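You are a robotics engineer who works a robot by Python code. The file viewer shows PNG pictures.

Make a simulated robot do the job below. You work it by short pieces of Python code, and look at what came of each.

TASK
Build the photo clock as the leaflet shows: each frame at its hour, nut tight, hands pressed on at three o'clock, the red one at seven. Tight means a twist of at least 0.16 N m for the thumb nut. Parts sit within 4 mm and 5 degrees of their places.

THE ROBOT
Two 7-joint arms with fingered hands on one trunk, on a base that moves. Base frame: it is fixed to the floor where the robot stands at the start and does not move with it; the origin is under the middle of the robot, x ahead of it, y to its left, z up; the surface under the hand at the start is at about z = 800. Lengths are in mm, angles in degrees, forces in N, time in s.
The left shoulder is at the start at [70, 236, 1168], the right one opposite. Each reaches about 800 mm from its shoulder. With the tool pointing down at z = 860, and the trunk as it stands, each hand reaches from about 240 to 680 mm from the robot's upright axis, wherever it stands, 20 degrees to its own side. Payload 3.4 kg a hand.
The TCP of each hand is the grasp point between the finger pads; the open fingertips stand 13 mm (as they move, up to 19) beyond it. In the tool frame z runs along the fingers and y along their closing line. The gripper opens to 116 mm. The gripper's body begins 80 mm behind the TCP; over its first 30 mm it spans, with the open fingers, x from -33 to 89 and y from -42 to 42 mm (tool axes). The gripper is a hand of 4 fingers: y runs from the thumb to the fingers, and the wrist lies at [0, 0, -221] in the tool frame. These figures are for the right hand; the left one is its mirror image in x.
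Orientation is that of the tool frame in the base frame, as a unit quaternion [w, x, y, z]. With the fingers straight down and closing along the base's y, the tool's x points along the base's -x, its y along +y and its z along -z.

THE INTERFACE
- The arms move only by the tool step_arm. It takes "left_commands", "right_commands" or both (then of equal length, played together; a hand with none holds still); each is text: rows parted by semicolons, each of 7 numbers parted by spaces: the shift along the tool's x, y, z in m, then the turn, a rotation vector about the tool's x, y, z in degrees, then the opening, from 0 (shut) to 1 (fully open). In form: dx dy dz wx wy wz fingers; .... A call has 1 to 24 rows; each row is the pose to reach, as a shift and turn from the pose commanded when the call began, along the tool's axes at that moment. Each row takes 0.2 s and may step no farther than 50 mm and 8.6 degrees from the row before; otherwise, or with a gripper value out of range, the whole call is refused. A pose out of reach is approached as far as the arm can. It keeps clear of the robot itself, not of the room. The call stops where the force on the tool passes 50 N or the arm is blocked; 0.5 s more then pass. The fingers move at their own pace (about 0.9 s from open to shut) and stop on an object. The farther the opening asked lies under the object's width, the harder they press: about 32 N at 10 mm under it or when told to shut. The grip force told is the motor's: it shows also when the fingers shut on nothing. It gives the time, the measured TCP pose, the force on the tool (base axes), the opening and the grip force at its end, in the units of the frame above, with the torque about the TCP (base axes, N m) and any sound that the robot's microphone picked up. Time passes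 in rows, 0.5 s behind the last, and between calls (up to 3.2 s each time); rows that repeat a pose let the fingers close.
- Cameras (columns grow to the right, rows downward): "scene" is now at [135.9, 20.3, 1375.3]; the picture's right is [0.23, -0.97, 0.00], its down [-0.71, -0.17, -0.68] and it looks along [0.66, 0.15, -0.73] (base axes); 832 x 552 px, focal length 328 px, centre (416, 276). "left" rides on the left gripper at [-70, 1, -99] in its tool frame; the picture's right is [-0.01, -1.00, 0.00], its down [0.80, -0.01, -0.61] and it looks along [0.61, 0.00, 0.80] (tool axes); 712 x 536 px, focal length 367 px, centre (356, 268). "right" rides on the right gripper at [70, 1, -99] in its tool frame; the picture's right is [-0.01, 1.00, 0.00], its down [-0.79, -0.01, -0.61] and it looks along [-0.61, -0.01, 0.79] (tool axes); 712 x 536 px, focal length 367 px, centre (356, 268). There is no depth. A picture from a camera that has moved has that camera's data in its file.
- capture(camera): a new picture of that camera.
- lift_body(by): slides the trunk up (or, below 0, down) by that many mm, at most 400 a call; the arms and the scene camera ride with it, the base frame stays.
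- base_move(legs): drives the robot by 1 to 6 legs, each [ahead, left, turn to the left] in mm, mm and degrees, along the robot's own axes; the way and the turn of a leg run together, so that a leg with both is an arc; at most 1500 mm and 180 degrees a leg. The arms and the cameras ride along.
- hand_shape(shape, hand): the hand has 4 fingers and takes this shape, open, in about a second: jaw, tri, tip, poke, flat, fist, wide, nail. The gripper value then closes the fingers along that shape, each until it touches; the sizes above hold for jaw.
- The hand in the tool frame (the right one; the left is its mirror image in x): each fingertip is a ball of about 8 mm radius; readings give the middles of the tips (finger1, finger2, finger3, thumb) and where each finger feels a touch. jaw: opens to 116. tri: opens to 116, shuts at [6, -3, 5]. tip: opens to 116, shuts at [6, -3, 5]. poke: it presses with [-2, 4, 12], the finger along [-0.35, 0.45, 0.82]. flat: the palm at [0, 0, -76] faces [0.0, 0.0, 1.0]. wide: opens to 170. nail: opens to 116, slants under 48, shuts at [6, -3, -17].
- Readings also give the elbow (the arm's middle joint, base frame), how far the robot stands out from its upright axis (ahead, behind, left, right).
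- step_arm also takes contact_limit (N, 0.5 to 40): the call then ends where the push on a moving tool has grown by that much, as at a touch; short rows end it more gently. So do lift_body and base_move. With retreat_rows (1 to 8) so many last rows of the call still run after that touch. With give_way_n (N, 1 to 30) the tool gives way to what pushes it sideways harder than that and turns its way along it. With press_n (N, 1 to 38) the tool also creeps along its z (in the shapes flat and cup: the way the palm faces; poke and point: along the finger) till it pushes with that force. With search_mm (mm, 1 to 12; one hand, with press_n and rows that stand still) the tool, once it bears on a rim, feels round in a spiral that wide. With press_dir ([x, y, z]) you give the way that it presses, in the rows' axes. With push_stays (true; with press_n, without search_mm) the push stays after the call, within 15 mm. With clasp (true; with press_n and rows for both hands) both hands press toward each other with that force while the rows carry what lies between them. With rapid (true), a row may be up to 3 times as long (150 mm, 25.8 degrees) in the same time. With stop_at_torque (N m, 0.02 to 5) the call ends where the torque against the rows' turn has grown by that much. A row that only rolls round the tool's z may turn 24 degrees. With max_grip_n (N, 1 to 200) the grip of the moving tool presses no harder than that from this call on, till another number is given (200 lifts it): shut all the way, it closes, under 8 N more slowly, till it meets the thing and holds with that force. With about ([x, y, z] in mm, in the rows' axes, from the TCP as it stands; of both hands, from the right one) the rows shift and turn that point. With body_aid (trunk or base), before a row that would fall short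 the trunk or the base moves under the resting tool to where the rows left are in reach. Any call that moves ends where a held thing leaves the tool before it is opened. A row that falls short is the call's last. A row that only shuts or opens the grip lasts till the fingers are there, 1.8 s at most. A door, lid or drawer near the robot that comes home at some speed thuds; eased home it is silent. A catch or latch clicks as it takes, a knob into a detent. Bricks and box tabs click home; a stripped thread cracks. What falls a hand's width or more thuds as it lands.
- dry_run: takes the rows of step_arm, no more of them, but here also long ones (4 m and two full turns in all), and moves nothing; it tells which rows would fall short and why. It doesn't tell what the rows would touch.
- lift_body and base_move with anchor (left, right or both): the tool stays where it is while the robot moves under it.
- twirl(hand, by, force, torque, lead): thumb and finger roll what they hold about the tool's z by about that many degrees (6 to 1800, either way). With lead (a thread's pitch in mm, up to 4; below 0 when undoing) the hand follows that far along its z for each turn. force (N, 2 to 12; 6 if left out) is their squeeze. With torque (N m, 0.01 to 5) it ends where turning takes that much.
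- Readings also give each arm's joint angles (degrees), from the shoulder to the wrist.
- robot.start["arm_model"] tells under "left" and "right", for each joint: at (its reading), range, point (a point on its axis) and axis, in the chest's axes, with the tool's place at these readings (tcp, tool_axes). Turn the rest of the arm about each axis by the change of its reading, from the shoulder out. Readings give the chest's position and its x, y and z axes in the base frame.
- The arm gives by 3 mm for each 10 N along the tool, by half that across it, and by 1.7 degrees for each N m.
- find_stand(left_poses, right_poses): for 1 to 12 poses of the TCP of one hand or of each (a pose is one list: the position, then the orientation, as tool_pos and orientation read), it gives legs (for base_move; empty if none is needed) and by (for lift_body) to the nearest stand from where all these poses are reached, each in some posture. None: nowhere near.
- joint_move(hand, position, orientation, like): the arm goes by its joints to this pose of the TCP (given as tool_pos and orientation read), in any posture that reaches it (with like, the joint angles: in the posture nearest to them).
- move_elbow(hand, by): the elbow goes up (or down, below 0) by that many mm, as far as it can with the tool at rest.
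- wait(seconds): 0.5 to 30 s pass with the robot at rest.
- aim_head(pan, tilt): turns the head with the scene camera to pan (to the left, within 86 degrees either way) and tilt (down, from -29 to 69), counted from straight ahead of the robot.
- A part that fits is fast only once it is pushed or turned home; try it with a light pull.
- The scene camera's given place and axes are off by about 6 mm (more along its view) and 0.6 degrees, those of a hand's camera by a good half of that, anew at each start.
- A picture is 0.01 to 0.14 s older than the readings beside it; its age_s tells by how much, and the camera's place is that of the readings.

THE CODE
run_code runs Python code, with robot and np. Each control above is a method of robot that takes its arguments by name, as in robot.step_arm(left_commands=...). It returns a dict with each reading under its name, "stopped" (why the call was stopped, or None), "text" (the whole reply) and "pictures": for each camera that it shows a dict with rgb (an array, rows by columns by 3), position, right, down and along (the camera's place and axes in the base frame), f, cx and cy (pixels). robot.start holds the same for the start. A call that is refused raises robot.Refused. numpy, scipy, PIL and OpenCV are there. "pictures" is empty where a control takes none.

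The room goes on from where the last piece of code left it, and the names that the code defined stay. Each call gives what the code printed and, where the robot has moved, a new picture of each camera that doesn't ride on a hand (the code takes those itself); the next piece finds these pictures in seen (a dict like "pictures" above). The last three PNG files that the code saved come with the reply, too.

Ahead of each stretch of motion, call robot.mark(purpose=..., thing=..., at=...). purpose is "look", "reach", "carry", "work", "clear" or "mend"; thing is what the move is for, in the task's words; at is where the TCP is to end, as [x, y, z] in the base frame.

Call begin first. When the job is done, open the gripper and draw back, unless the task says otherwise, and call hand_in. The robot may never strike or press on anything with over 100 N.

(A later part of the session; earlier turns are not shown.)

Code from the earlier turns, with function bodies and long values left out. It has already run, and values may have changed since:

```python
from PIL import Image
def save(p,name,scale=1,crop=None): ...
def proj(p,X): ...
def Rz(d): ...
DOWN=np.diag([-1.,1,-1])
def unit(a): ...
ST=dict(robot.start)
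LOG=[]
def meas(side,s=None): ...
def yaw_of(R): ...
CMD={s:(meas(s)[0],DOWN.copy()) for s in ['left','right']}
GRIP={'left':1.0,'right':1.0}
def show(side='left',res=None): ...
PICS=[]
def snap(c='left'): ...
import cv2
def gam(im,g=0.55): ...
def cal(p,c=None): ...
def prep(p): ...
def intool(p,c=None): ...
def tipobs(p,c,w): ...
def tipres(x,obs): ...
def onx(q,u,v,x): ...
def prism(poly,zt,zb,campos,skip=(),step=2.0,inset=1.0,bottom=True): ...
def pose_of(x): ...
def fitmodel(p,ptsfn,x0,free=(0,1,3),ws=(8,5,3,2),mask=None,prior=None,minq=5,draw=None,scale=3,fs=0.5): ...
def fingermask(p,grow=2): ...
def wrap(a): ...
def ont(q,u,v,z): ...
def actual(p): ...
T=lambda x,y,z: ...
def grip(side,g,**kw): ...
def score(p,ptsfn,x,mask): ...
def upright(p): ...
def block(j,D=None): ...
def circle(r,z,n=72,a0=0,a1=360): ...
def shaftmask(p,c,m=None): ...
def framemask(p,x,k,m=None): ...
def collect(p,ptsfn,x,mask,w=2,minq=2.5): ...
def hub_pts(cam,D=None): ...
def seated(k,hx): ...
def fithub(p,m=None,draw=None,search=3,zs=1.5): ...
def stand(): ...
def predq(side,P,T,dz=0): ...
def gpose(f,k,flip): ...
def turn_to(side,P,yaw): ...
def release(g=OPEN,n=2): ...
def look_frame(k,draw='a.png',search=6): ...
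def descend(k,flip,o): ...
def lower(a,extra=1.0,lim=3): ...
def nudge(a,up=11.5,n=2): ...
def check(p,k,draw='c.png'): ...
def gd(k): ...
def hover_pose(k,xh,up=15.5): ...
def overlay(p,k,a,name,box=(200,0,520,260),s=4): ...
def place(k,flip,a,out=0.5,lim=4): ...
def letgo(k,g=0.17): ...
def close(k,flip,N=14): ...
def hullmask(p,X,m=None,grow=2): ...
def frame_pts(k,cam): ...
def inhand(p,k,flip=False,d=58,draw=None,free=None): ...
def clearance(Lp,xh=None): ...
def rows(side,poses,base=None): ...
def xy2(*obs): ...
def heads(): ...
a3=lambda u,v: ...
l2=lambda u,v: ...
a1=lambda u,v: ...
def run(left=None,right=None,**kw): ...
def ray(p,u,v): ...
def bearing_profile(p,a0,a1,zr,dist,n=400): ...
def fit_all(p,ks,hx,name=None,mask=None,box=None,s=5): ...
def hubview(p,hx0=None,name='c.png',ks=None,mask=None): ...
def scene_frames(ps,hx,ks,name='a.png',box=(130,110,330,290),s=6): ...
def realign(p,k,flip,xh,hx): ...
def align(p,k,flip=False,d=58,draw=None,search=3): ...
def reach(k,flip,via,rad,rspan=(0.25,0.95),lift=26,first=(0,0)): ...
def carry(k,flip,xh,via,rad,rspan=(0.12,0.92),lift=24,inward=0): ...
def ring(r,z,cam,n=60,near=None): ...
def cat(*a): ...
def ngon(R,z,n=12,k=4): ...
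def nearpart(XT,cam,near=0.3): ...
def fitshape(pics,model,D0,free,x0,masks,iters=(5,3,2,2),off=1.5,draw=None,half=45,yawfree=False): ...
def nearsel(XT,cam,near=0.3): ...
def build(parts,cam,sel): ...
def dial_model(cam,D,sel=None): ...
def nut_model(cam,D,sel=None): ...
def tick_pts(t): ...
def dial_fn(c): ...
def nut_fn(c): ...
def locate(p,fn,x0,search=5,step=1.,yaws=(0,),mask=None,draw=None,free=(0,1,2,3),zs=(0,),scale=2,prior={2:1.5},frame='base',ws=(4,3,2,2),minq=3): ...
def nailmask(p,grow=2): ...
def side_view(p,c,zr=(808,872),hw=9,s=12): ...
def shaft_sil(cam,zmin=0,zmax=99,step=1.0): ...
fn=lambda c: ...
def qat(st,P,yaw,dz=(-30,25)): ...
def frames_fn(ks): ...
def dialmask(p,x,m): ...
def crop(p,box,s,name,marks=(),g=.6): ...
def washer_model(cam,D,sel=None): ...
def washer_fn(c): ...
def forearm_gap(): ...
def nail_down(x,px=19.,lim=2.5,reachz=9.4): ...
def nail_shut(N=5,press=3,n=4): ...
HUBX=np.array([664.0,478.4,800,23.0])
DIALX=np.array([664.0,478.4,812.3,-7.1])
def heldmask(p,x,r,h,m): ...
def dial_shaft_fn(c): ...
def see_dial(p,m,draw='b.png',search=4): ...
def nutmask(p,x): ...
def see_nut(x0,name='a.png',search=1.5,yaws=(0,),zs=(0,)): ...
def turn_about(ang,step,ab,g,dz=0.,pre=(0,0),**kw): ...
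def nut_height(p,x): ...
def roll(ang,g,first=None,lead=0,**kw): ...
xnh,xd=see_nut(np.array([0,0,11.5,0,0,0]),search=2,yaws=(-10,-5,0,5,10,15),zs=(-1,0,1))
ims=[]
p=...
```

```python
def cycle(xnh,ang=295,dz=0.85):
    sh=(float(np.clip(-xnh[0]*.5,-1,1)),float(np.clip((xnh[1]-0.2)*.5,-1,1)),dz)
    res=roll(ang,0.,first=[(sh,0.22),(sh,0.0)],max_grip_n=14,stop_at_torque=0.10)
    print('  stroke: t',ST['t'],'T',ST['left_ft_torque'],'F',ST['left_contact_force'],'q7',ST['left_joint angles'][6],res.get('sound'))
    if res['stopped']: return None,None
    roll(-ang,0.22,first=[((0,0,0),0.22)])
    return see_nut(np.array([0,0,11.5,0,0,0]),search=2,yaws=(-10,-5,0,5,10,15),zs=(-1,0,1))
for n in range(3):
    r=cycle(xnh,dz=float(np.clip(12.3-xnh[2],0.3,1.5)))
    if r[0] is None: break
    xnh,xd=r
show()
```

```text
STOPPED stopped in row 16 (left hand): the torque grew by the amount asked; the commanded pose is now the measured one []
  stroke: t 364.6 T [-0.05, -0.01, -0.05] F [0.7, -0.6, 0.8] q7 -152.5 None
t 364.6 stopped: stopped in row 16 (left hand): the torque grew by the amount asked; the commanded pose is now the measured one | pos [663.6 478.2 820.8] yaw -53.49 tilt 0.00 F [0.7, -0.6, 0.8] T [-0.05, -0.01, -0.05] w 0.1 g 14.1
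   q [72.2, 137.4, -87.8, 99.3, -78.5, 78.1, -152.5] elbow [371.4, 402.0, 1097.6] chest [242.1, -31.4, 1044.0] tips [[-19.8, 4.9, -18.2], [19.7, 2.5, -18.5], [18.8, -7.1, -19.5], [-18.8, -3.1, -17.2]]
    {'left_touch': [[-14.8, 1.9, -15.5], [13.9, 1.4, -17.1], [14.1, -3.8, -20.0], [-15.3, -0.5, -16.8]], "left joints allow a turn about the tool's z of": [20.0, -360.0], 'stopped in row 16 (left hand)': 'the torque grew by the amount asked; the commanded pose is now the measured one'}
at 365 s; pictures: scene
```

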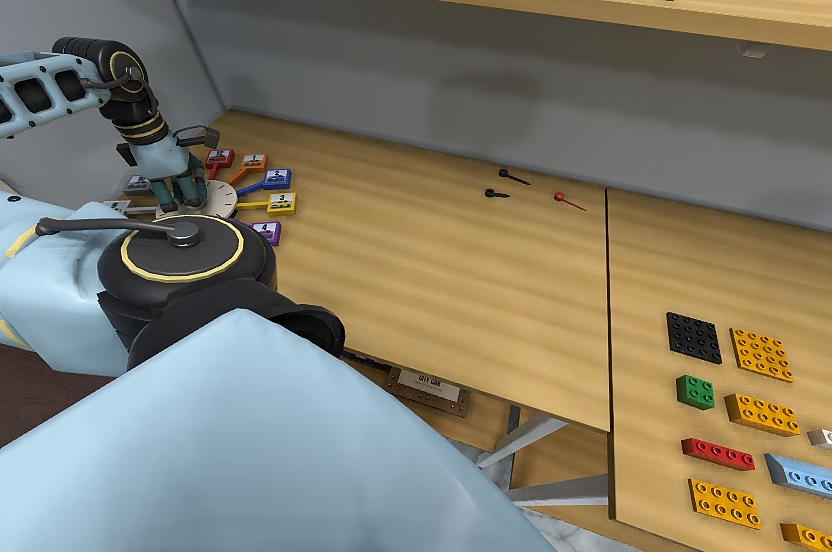

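```python
p=snap();crop(p,(265,180,445,400),4,'b.png')
CMD['left']=(np.r_[meas('left')[0][:2]*.5+CMD['left'][0][:2]*.5,CMD['left'][0][2]],CMD['left'][1])
roll(-290,0.22,first=[((0,0,0),0.22)]);show()
xnh,xd=see_nut(np.array([0,0,11.5,0,0,0]),search=2,yaws=(-10,-5,0,5,10,15),zs=(-1,0,1))
ims=[cv2.resize(gam(p['rgb'],.6)[185:385,285:425],None,fx=5,fy=5,interpolation=cv2.INTER_CUBIC) for p in (PICS[151],PICS[-1])]
Image.fromarray(np.hstack(ims)).save('a.png')
```

```text
t 368.7 stopped: None | pos [663.6 477.4 819.9] yaw -123.13 tilt 0.11 F [-1.0, -0.4, 0.4] T [0.02, -0.04, -0.04] w 25.7 g 0.1
   q [33.1, 139.8, -83.9, 99.4, -47.4, 54.7, 124.8] elbow [429.7, 357.8, 1201.4] chest [241.4, -32.5, 1041.5] tips [[-18.5, 21.0, -16.5], [18.5, 20.8, -16.7], [18.6, -21.5, -16.3], [-19.8, -21.6, -16.3]]
    {"left joints allow a turn about the tool's z of": [310.0, -110.0]}
dial [663.13 477.22 812.93  -5.7 ] (96, 0.39)
held [ 1.   -0.03 12.03 -2.79 -3.    0.38] (51, 0.38) nut-dial [-0.38  0.06 19.96] underside z 832.3 nut yaw -125.8
at 369 s; pictures: scene, b.png, a.png
```

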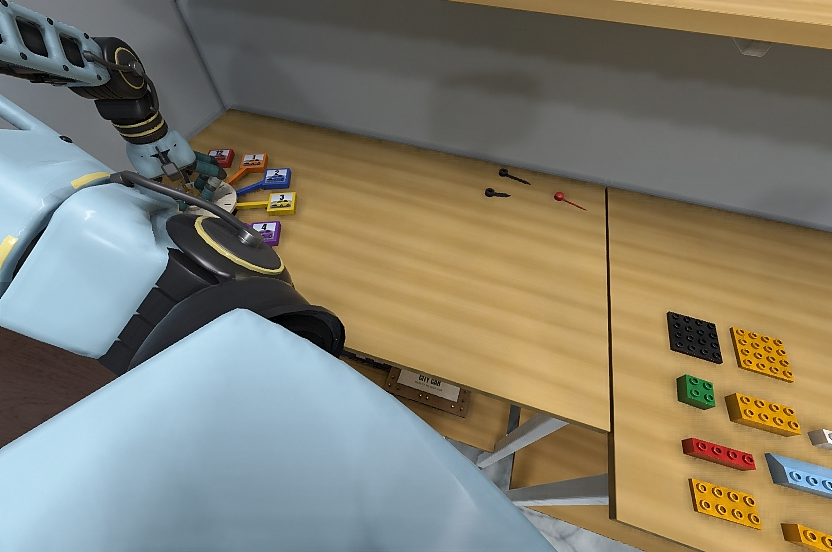

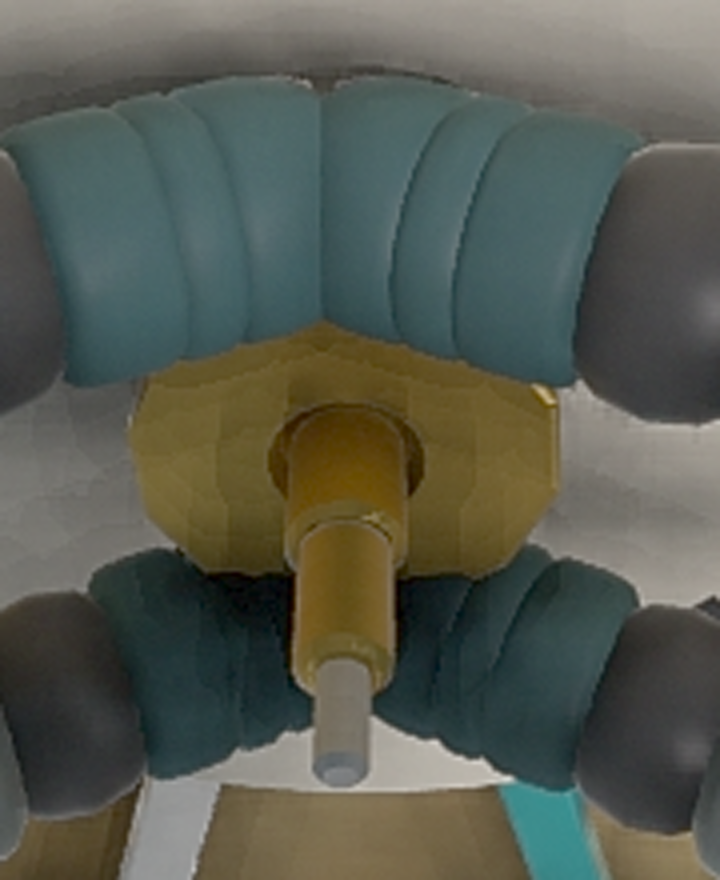

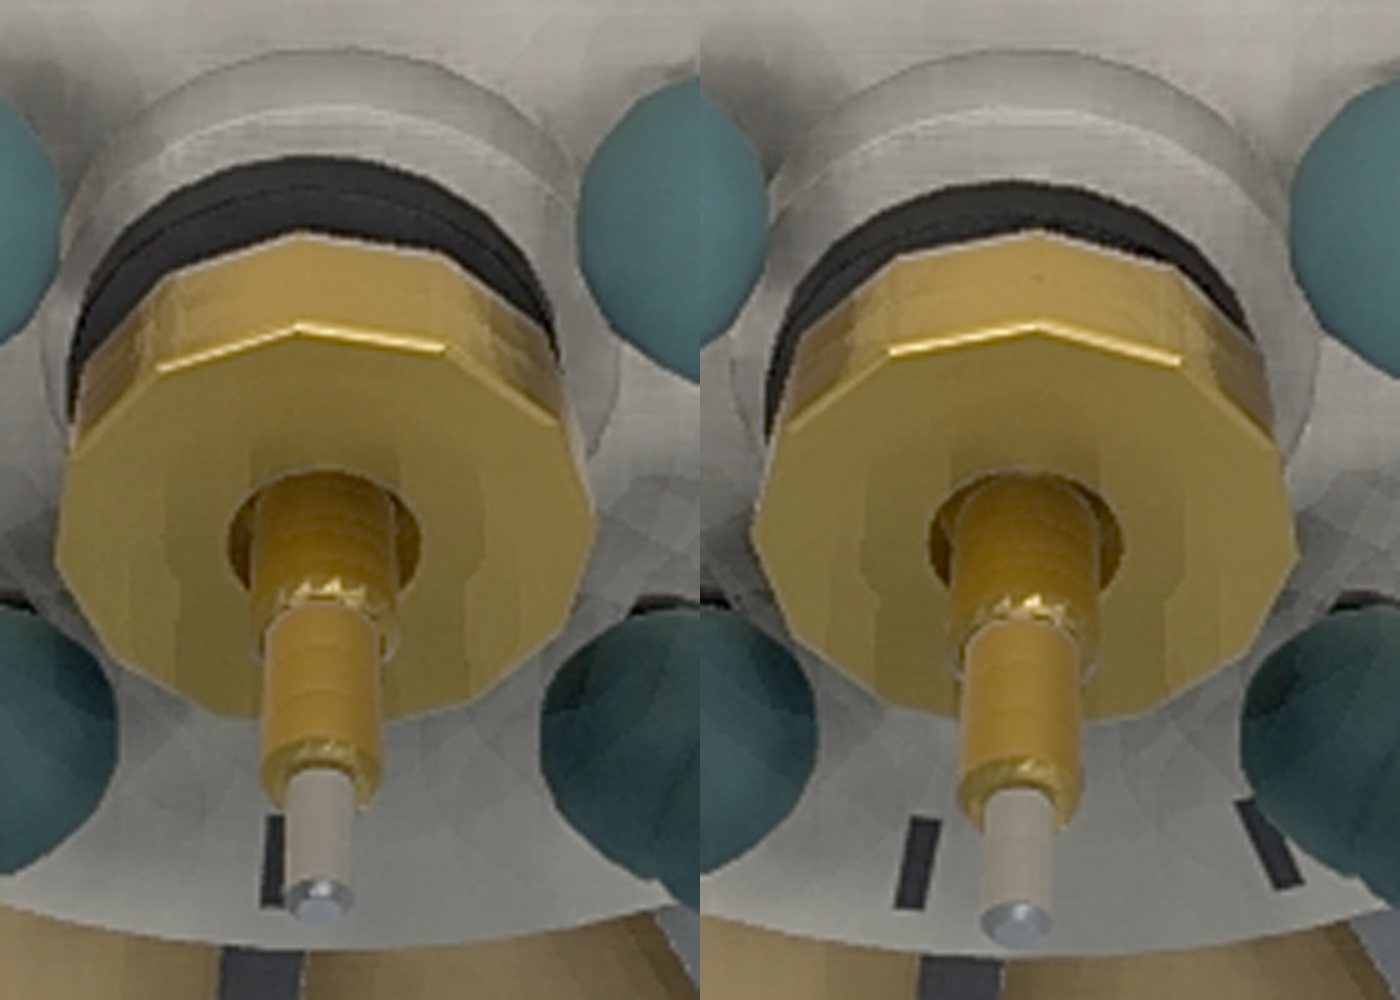

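```python
def see_dial(p,m,draw='b.png',search=4,yaws=(0,)):
    x,i=locate(p,dial_fn,DIALX,mask=shaftmask(cal(p),HUBX[:3],m),draw=draw,search=search,free=(0,1,2,3),prior={2:1.5},yaws=yaws);print('dial',x[:4],i);return x
def see_nut(x0,name='a.png',search=1.5,yaws=(0,),zs=(0,)):
    p=snap();nm=nailmask(p)
    x,i=locate(p,nut_fn,x0,mask=nutmask(p,x0),search=search,step=.5,yaws=yaws,zs=zs,frame='tool',prior={2:0.5,4:1,5:1},free=(0,1,2,3,4,5))
    xd=see_dial(p,heldmask(p,x,15.5,8.5,nm),draw=None,search=2,yaws=np.arange(-15,15,1.));Pa,Ra=actual(p);W=Pa+Ra@DOWN@x[:3]
    print('held',x,i,'nut-dial',W-xd[:3],'gap %.1f'%(W[2]-xd[2]-16.0),'nut yaw %.1f'%(yaw_of(Ra)+x[3]))
    crop(p,(285,185,425,385),5,name);return x,xd
def cycle(xnh,ang=292,dz=0.85,g=0.04,T=0.12):
    sh=(float(np.clip(-xnh[0]*.5,-1,1)),float(np.clip((xnh[1]-0.2)*.5,-1,1)),dz)
    res=roll(ang,g,first=[(sh,0.22),(sh,g)],max_grip_n=14,stop_at_torque=T)
    print('  stroke: t',ST['t'],'T',ST['left_ft_torque'],'F',ST['left_contact_force'],'q7',ST['left_joint angles'][6],'g',ST['left_grasp_force'],ST['left_fingertips'],ST.get('left_touch'),[k for k in res if 'sound' in k])
    if res['stopped']: return None,None
    roll(-ang,0.22,first=[((0,0,0),0.22)])
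    return see_nut(np.array([0,0,11.8,0,0,0]),search=2,yaws=(-10,-5,0,5,10,15),zs=(-1,0,1))
print(see_dial(PICS[-1],heldmask(PICS[-1],xnh,15.5,8.5,nailmask(PICS[-1])),draw=None,search=2,yaws=np.arange(-15,15,1.)))
r=cycle(xnh,dz=0.5)
if r[0] is not None: xnh,xd=r
```

```text
dial [663.14 477.25 813.   -12.2 ] (157, 0.54)
[663.14 477.25 813.   -12.2    0.     0.  ]
  stroke: t 373.5 T [-0.02, 0.01, 0.02] F [1.2, -0.4, -0.4] q7 -154.2 g 0.6 [[-19.5, 10.2, -17.7], [18.2, 10.3, -18.4], [18.9, -9.5, -17.4], [-18.7, -9.7, -17.9]] [[-12.5, 6.5, -17.4], [11.6, 8.0, -17.5], [12.9, -6.3, -17.7], [-11.4, -7.3, -17.4]] []
dial [663.17 478.16 813.02 -12.22] (149, 0.48)
held [ 0.12  0.02 10.76 -3.88 -2.84  0.78] (51, 0.35) nut-dial [-0.34  0.09 18.76] gap 2.8 nut yaw -127.3
at 378 s; pictures: scene, a.png
```

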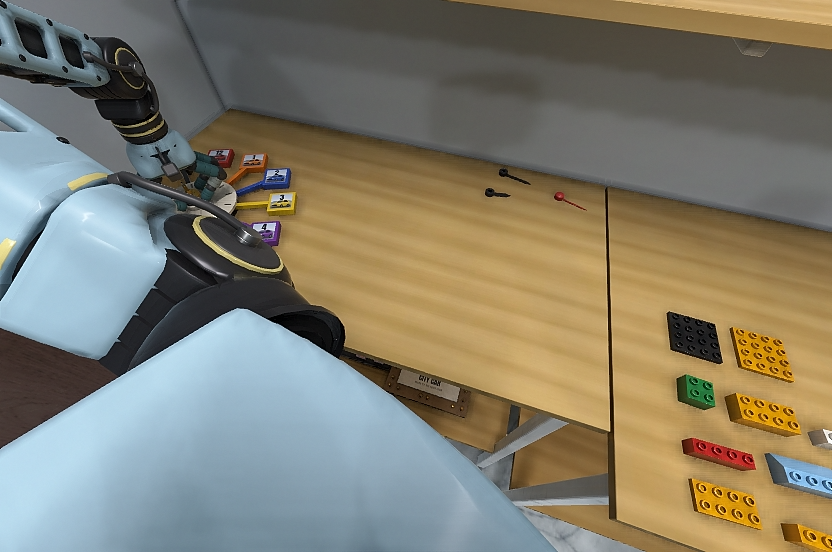

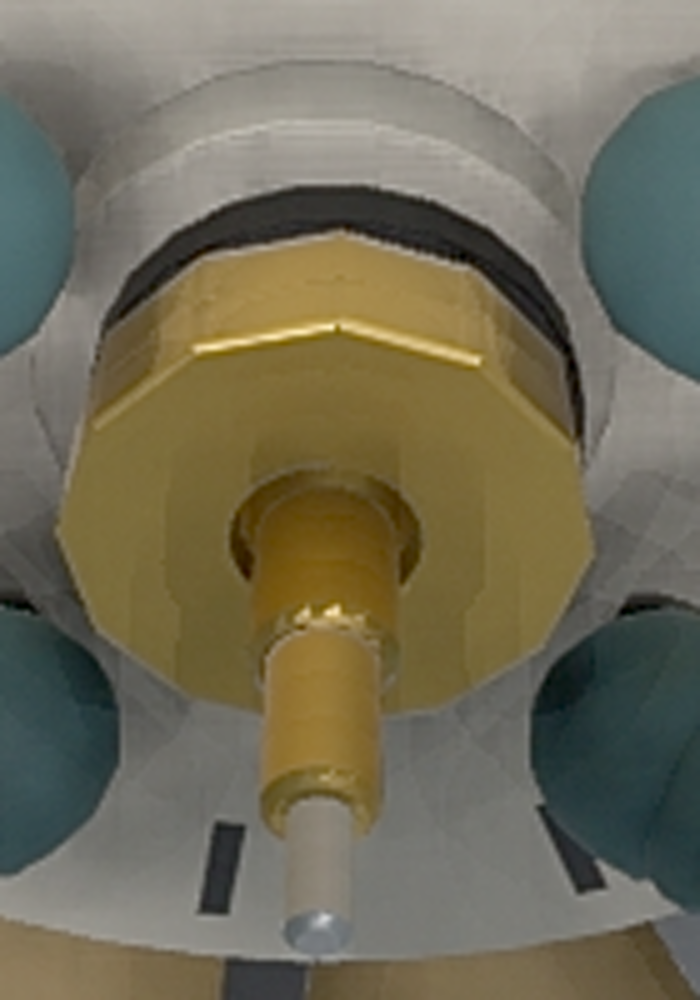

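```python
for n in range(2):
    r=cycle(xnh,dz=0.75,g=0.035)
    if r[0] is None: break
    xnh,xd=r
show()
```

```text
stroke: t 382.4 T [-0.01, 0.03, 0.0] F [2.1, 0.5, 0.8] q7 -154.2 g 1.1 [[-18.7, 10.1, -17.9], [18.8, 9.5, -16.6], [18.3, -9.9, -16.8], [-19.8, -9.0, -17.7]] [[-12.1, 7.6, -17.3], [11.7, 8.0, -16.9], None, [-12.3, -7.3, -18.1]] []
dial [662.15 477.23 812.24 -12.47] (149, 0.48)
held [ 0.88 -0.75 11.92 -4.64 -2.79  1.17] (52, 0.31) nut-dial [-0.32 -0.04 17.82] gap 1.8 nut yaw -127.7
STOPPED stopped in row 8 (left hand): the torque grew by the amount asked; the commanded pose is now the measured one []
  stroke: t 389.3 T [-0.01, -0.04, -0.04] F [-0.2, 0.9, -0.3] q7 68.3 g 0.2 [[-19.4, 8.7, -18.2], [19.2, 9.0, -17.4], [19.2, -8.9, -17.3], [-18.3, -9.4, -17.9]] [[-12.0, 7.8, -18.3], [11.8, 6.4, -17.4], [11.5, -7.4, -16.9], [-13.3, -7.4, -14.6]] []
t 389.3 stopped: stopped in row 8 (left hand): the torque grew by the amount asked; the commanded pose is now the measured one | pos [663.3 477.6 819.1] yaw 173.69 tilt 0.26 F [-0.2, 0.9, -0.3] T [-0.01, -0.04, -0.04] w 3.6 g 0.2
   q [47.5, 138.4, -85.4, 99.3, -60.4, 62.5, 68.3] elbow [403.8, 378.9, 1172.0] chest [242.5, -32.7, 1041.6] tips [[-19.4, 8.7, -18.2], [19.2, 9.0, -17.4], [19.2, -8.9, -17.3], [-18.3, -9.4, -17.9]]
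    {'left_touch': [[-12.0, 7.8, -18.3], [11.8, 6.4, -17.4], [11.5, -7.4, -16.9], [-13.3, -7.4, -14.6]], "left joints allow a turn about the tool's z of": [250.0, -180.0], 'stopped in row 8 (left hand)': 'the torque grew by the amount asked; the commanded pose is now the measured one'}
at 389 s; pictures: scene, a.png
```

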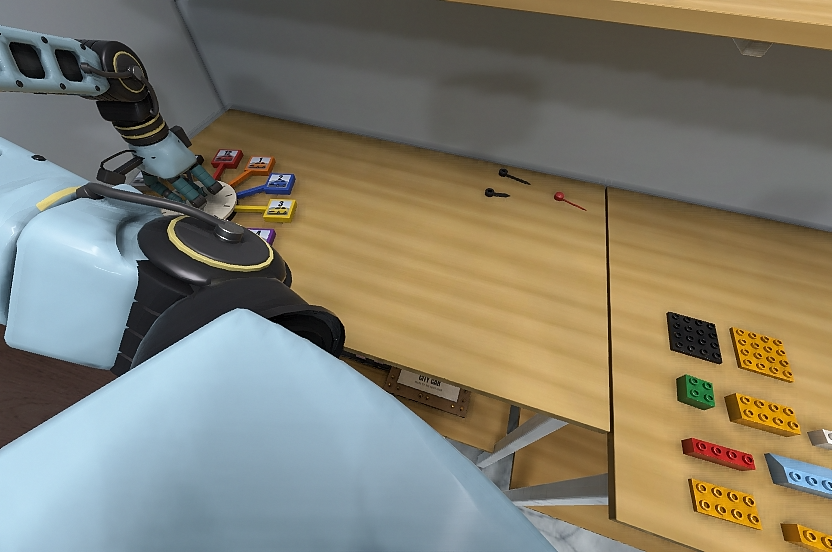

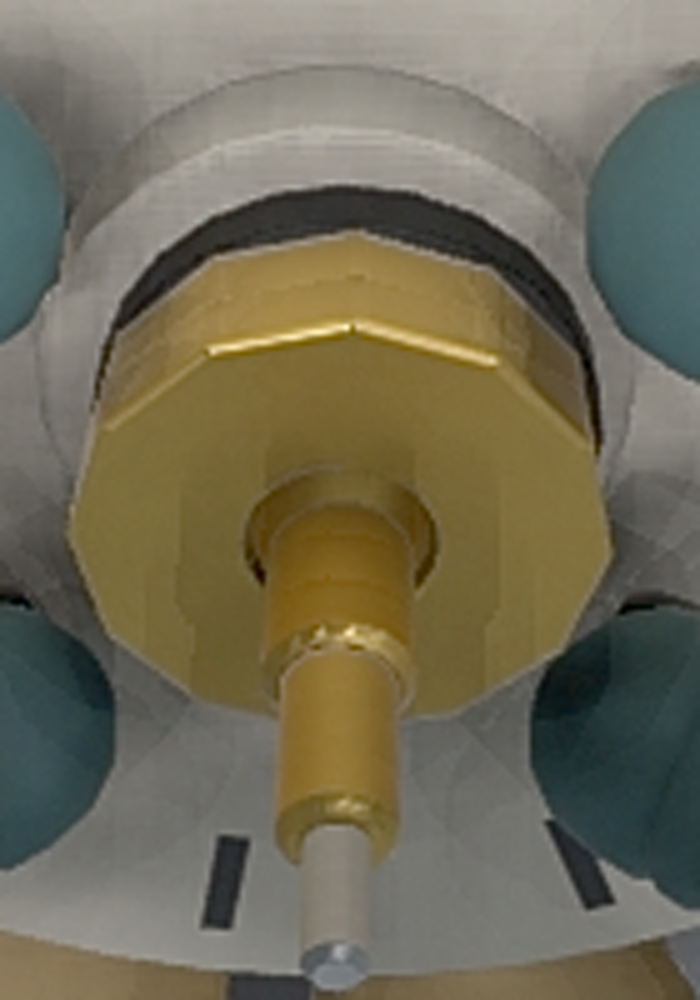

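```python
print([k for k in LOG[-1]]);print(LOG[-1]['text'][-700:])
print([ (l.get('t'),k,l[k]) for l in LOG for k in l if 'sound' in k.lower() or 'hear' in k.lower() or 'micro' in k.lower()])
p=snap();nm=nailmask(p);save(p,'a.png',1.5)
xd=see_dial(p,heldmask(p,np.array([0,0,11,0.]),15.5,8.5,nm),draw='b.png',search=4,yaws=np.arange(-15,15,1.))
ps=snap('scene');Image.fromarray(cv2.resize(gam(ps['rgb'],.75)[130:260,120:310],None,fx=6,fy=6,interpolation=cv2.INTER_CUBIC)).save('c.png')
```

```text
['stopped', 'text', 't', 'left_tool_pos', 'left_orientation', 'left_contact_force', 'left_ft_torque', 'left_gripper_width', 'left_grasp_force', 'left_shape', 'left_fingertips', 'left_touch', 'left_joint angles', 'left_elbow', 'right_tool_pos', 'right_orientation', 'right_contact_force', 'right_ft_torque', 'right_gripper_width', 'right_grasp_force', 'right_shape', 'right_fingertips', 'right_joint angles', 'right_elbow', "left joints allow a turn about the tool's z of", 'trunk travel left (down, up)', 'robot x, y, heading', 'stands out', 'chest position', 'chest axes', 'head pan, tilt', 'stopped in row 8 (left hand)']
rasp_force: 0.0
right_shape: jaw
right_fingertips: [[18.6, 66.4, 5.2], [-19.0, 66.3, 5.2], [-18.1, -66.5, 5.1], [19.0, -66.4, 5.5]]
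right_joint angles: [123.2, 83.4, -92.2, 123.5, -68.9, 113.0, 144.4]
right_elbow: [94.8, -530.2, 1071.9]
left joints allow a turn about the tool's z of: [250.0, -180.0]
trunk travel left (down, up): [-549.0, 391.0]
robot x, y, heading: [239.6, -33.0, -29.7]
stands out: [388.0, 263.0, 724.0, 569.0]
chest position: [242.5, -32.7, 1041.6]
chest axes: [[0.8668, -0.4987, -0.0011], [0.4987, 0.8668, -0.0004], [0.0011, -0.0002, 1.0]]
head pan, tilt: [48.0, 54.9]
stopped in row 8 (left hand): the torque grew by the amount asked; the commanded pose is now the measured one
[]
dial [662.11 477.92 812.39 -15.59] (121, 0.3)
at 389 s; pictures: a.png, b.png, c.png
```

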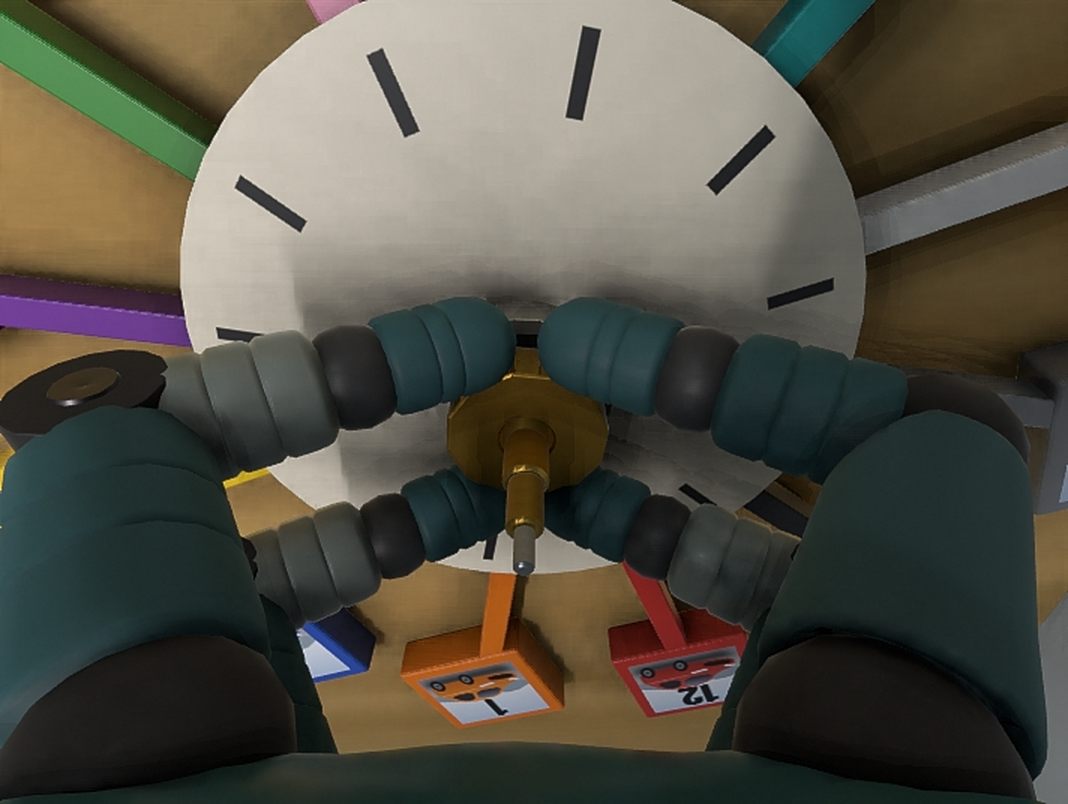

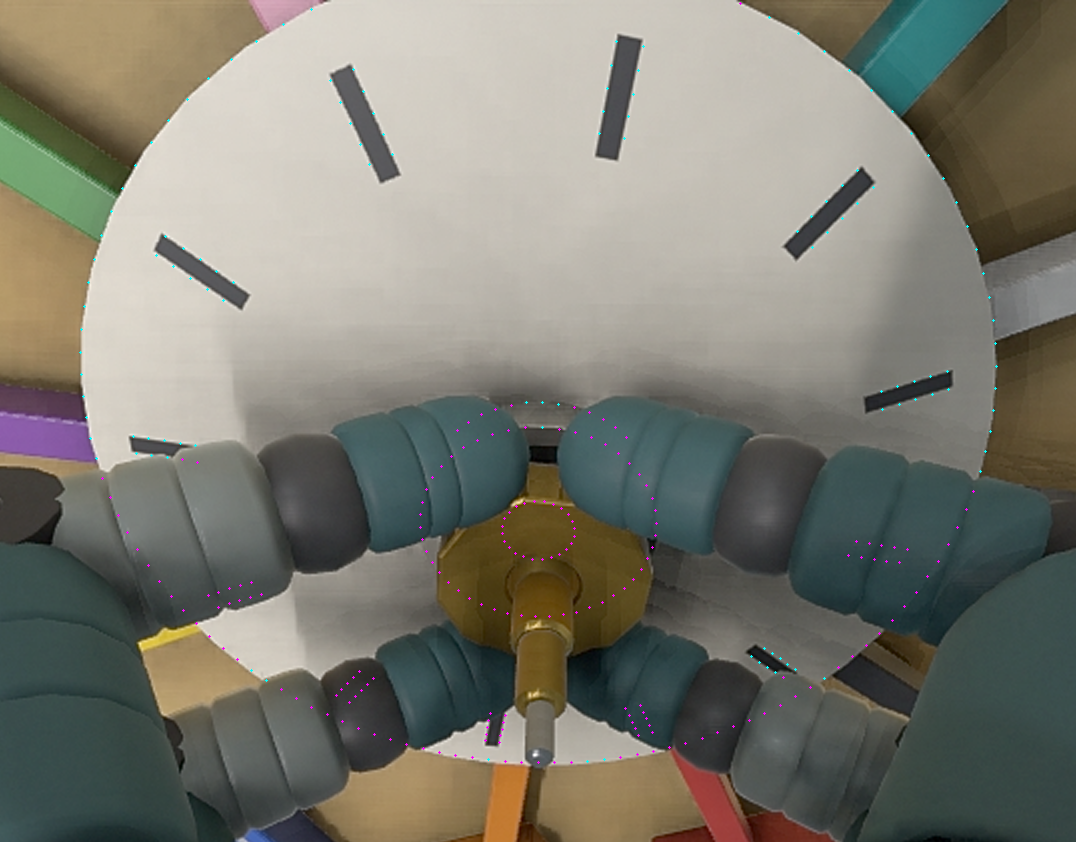

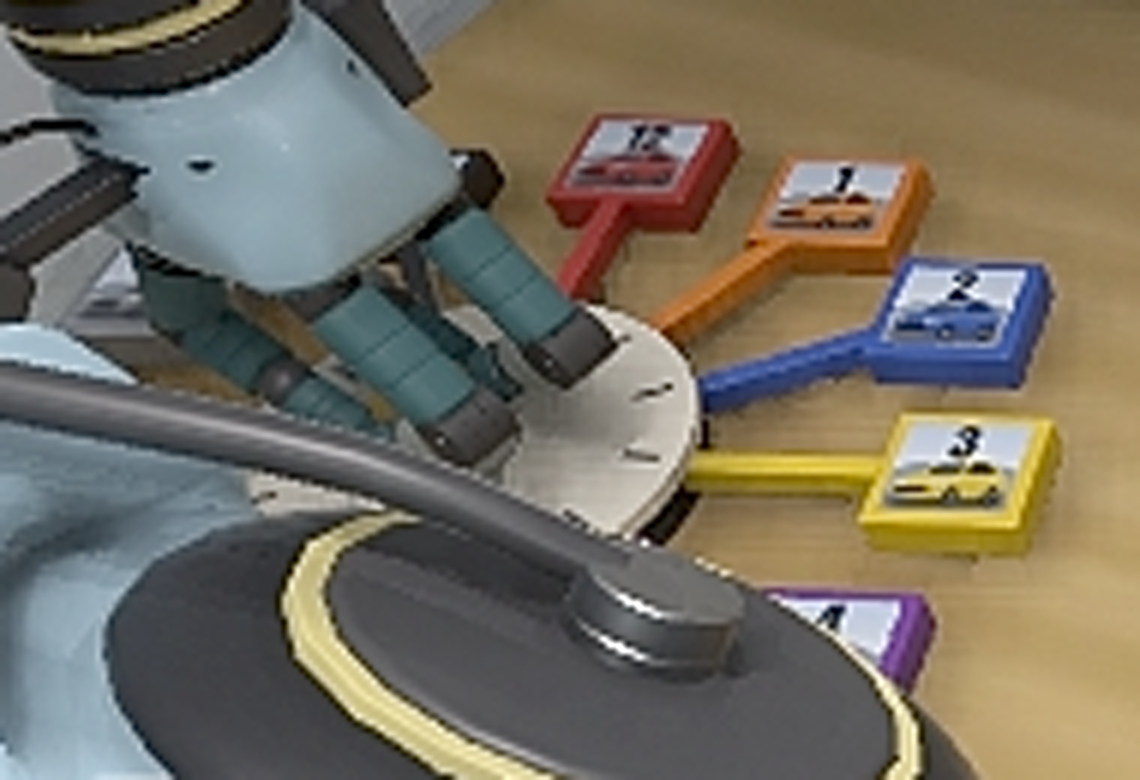

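```python
def stems(p,c,hy,m,ks=range(1,13),name='a.png',rng=8):
    """for each frame: bearing of its stem at the slot (r 56) and its own direction, both as the direction of 12"""
    prep(p);pc=cal(p);out={};s=2;im=cv2.resize(gam(p['rgb'],.65),None,fx=s,fy=s,interpolation=cv2.INTER_CUBIC)
    for k in ks:
        def fn(cam):
            X,T=frame_pts(k,cam);m_=((X[:,0]>84)&(X[:,2]>12))|((X[:,0]>32)&(X[:,0]<84));X,T=X[m_],T[m_]
            return X,T
        def pose(a,b,i=0): return np.r_[c[:2]+unit(hy-30*k+a)*(55.6+i)-unit(hy-30*k+a+b)*20,c[2],hy-30*k+a+b]
        t,R=pose_of(pose(0,0));X=fn(R.T@(pc['position']-t))[0]@R.T+t;uv=proj(pc,X);zc=(X-pc['position'])@pc['along']
        ins=(uv[:,0]>2)&(uv[:,0]<m.shape[1]-2)&(uv[:,1]>2)&(uv[:,1]<m.shape[0]-2)&(zc>0);vis=ins.copy();vis[ins]=~m[uv[ins,1].astype(int),uv[ins,0].astype(int)]
        if vis.sum()<14: continue
        sc,a,b=max((score(pc,fn,pose(a,b),m),a,b) for a in np.arange(-rng,rng+.1,.5) for b in np.arange(-3.5,3.6,.5))
        x,inf=fitmodel(pc,fn,pose(a,b),free=(0,1,3),ws=(2,2),mask=m,minq=3,prior={0:1.5,1:1.5,3:2})
        piv=x[:2]+unit(x[3])*20-c[:2];hd=x[:2]+unit(x[3])*116-c[:2]
        out[k]=[round(float(wrap(np.degrees(np.arctan2(v[1],v[0]))+30*k)),1) for v in (piv,hd)]+[round(float(wrap(x[3]+30*k)),1),inf[0]]
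        t,R=pose_of(x)
        for u,v in proj(pc,fn(R.T@(pc['position']-t))[0]@R.T+t):
            if abs(u)<3000 and abs(v)<3000: cv2.circle(im,(int(u*s),int(v*s)),1,(255,0,255),-1)
    Image.fromarray(im).save(name)
    for k,v in out.items(): print(k,'slot %.1f head %.1f own %.1f n %d'%tuple(v))
    return out
def worlddialmask(p,xd,m): return hullmask(cal(p),np.vstack([circle(68.5,0,48)[0],circle(68.5,5,48)[0]])+xd[:3],m)
p=PICS[-2];o_=stems(p,np.r_[xd[:2],xd[2]-12.3],17,worlddialmask(p,xd,nailmask(p)))
```

```text
1 slot 19.7 head 18.0 own 17.0 n 153
2 slot 17.5 head 18.2 own 18.5 n 27
4 slot 18.4 head 17.3 own 16.7 n 46
5 slot 18.2 head 17.4 own 16.9 n 42
8 slot 17.4 head 17.9 own 18.2 n 14
9 slot 18.8 head 17.4 own 16.5 n 47
12 slot 10.8 head 9.9 own 9.4 n 73
at 389 s; pictures: a.png
```

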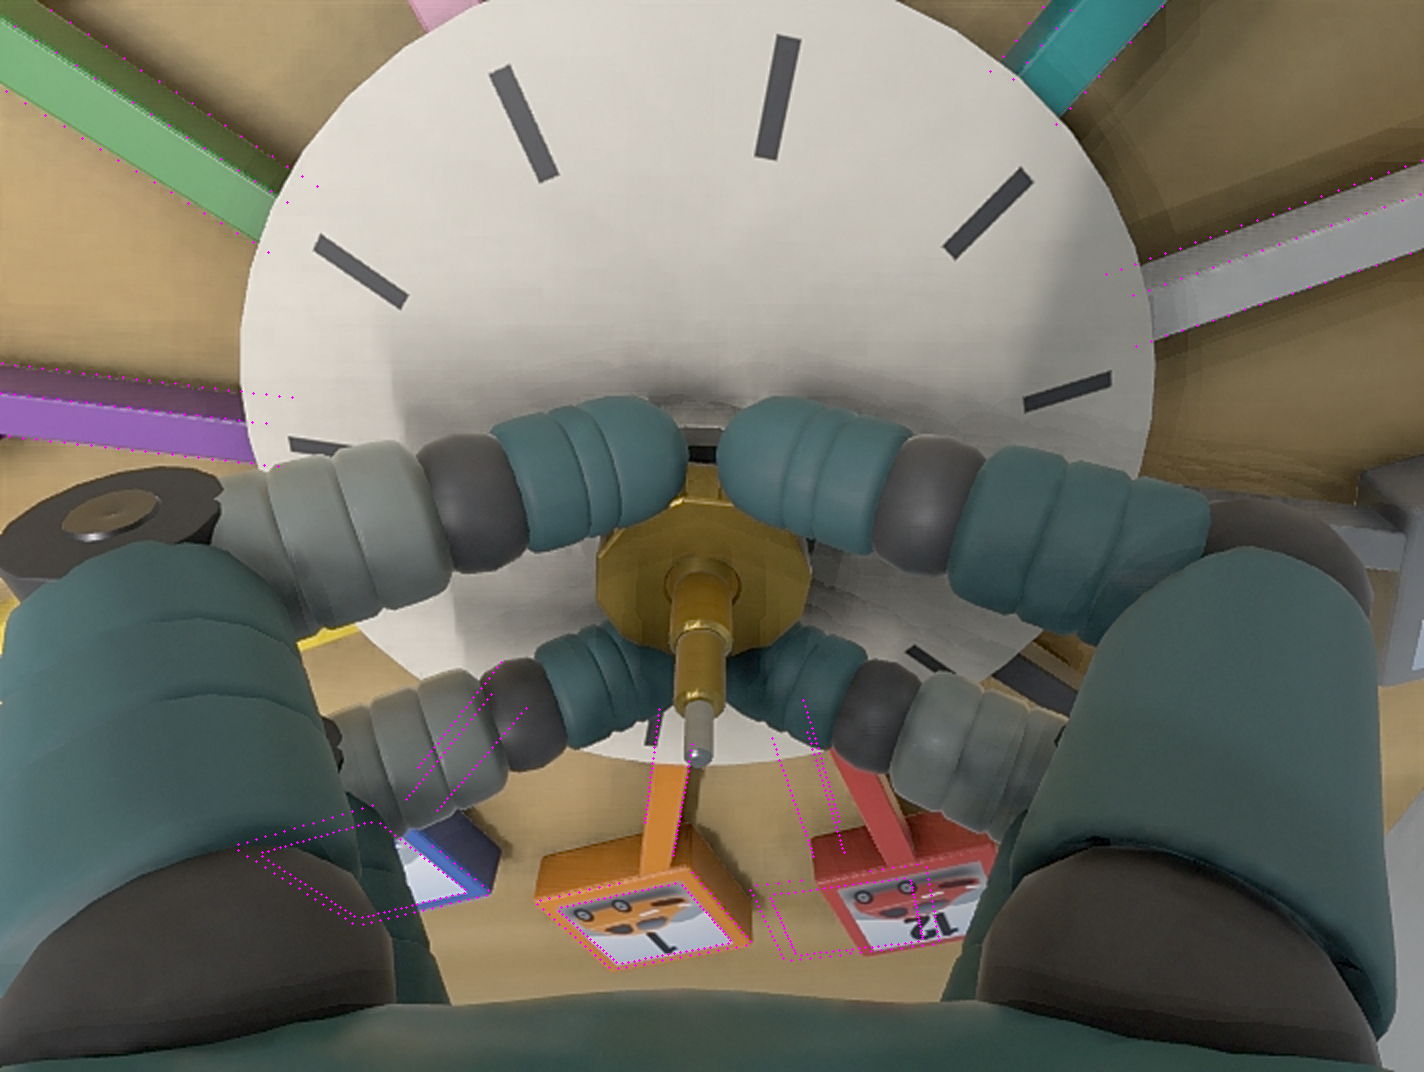

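```python
def slowroll(ang,step,g,dz=0,hold=0,**kw):
    P0,R0=CMD['left'];n=max(1,int(np.ceil(abs(ang)/step)))
    seq=[(P0-[0,0,dz],Rz(-ang*(i+1)/n)@R0,g) for i in range(n)];seq+=[seq[-1]]*hold;res=run(seq,**kw)
    print('t',ST['t'],'yaw %.1f'%yaw_of(meas('left')[1]),'T',ST['left_ft_torque'],'F',ST['left_contact_force'],'g',ST['left_grasp_force'],ST['left_fingertips'],{k:v for k,v in res.items() if k not in robot.start and k not in('pictures','text','left_touch') and 'allow' not in k});return res
CMD['left']=(meas('left')[0],Rz(yaw_of(meas('left')[1]))@DOWN)
robot.mark(purpose="mend",thing="dial: free it by easing the thumb nut",at=[663.,478.,819.])
slowroll(-8,2.7,0.035)
if abs(ST['left_ft_torque'][2])<0.1: slowroll(-32,8,0.035,stop_at_torque=0.15)
p=snap();nm=nailmask(p);xd=see_dial(p,heldmask(p,np.array([0,0,11,0.]),15.5,8.5,nm),draw=None,search=2,yaws=np.arange(-15,15,1.));save(p,'a.png',1.5)
```

```text
t 390.3 yaw -177.5 T [-0.02, 0.02, -0.12] F [-0.7, -0.6, -0.2] g 0.5 [[-19.4, 8.7, -18.2], [19.2, 9.0, -17.4], [19.1, -9.1, -17.7], [-19.0, -10.1, -16.8]] {}
dial [662.1  478.63 812.76 -15.91] (124, 0.35)
at 390 s; pictures: scene, a.png
```

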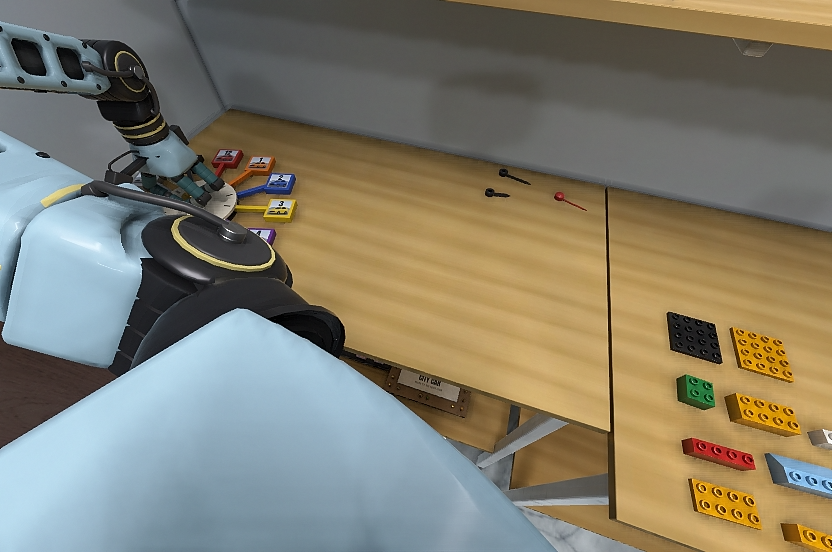

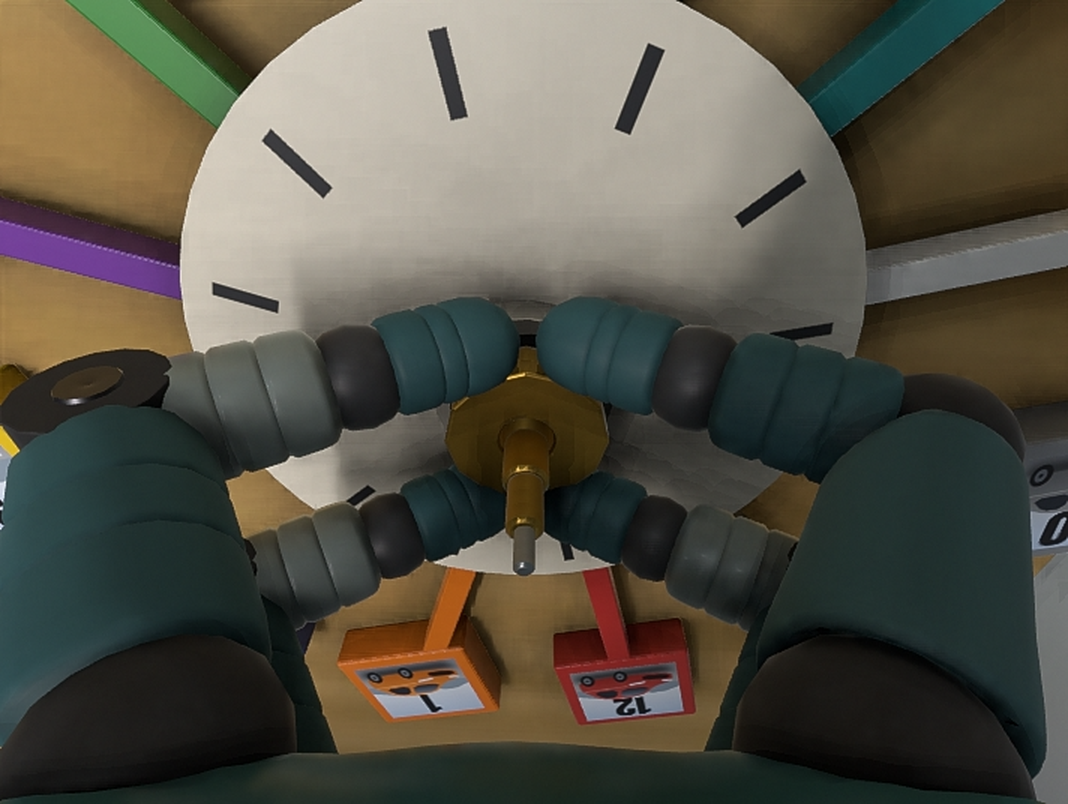

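```python
import inspect
p=snap();Image.fromarray(gam(p['rgb'],.7)).resize((1424,1072),Image.BICUBIC).save('a.png')
s=snap('scene');Image.fromarray(s['rgb']).resize((1664,1104),Image.BICUBIC).save('b.png')
crop(p,(265,165,445,385),5,'c.png')
print({k:v for k,v in ST.items() if k.startswith('left') or k in('t',)})
print(CMD['left'][0],yaw_of(CMD['left'][1]),GRIP,HUBX,DIALX)
```

```text
{'t': 390.3, 'left_tool_pos': [663.3, 477.6, 818.9], 'left_orientation': [0.001, 1.0, 0.022, -0.002], 'left_contact_force': [-0.7, -0.6, -0.2], 'left_ft_torque': [-0.02, 0.02, -0.12], 'left_gripper_width': 2.5, 'left_grasp_force': 0.5, 'left_shape': 'nail', 'left_fingertips': [[-19.4, 8.7, -18.2], [19.2, 9.0, -17.4], [19.1, -9.1, -17.7], [-19.0, -10.1, -16.8]], 'left_joint angles': [45.5, 138.4, -85.1, 99.2, -58.9, 61.6, 76.6], 'left_elbow': [408.2, 380.3, 1174.4], 'left_touch': [[-13.9, 7.1, -18.5], [13.3, 5.3, -16.6], [13.0, -8.2, -18.0], [-12.8, -6.0, -16.3]], "left joints allow a turn about the tool's z of": [250.0, -170.0]}
[663.3 477.6 819.1] -178.3090312873347 {'left': 0.035, 'right': np.float64(1.0)} [664.  478.4 800.   23. ] [664.  478.4 812.3  -7.1]
at 390 s; pictures: a.png, b.png, c.png
```

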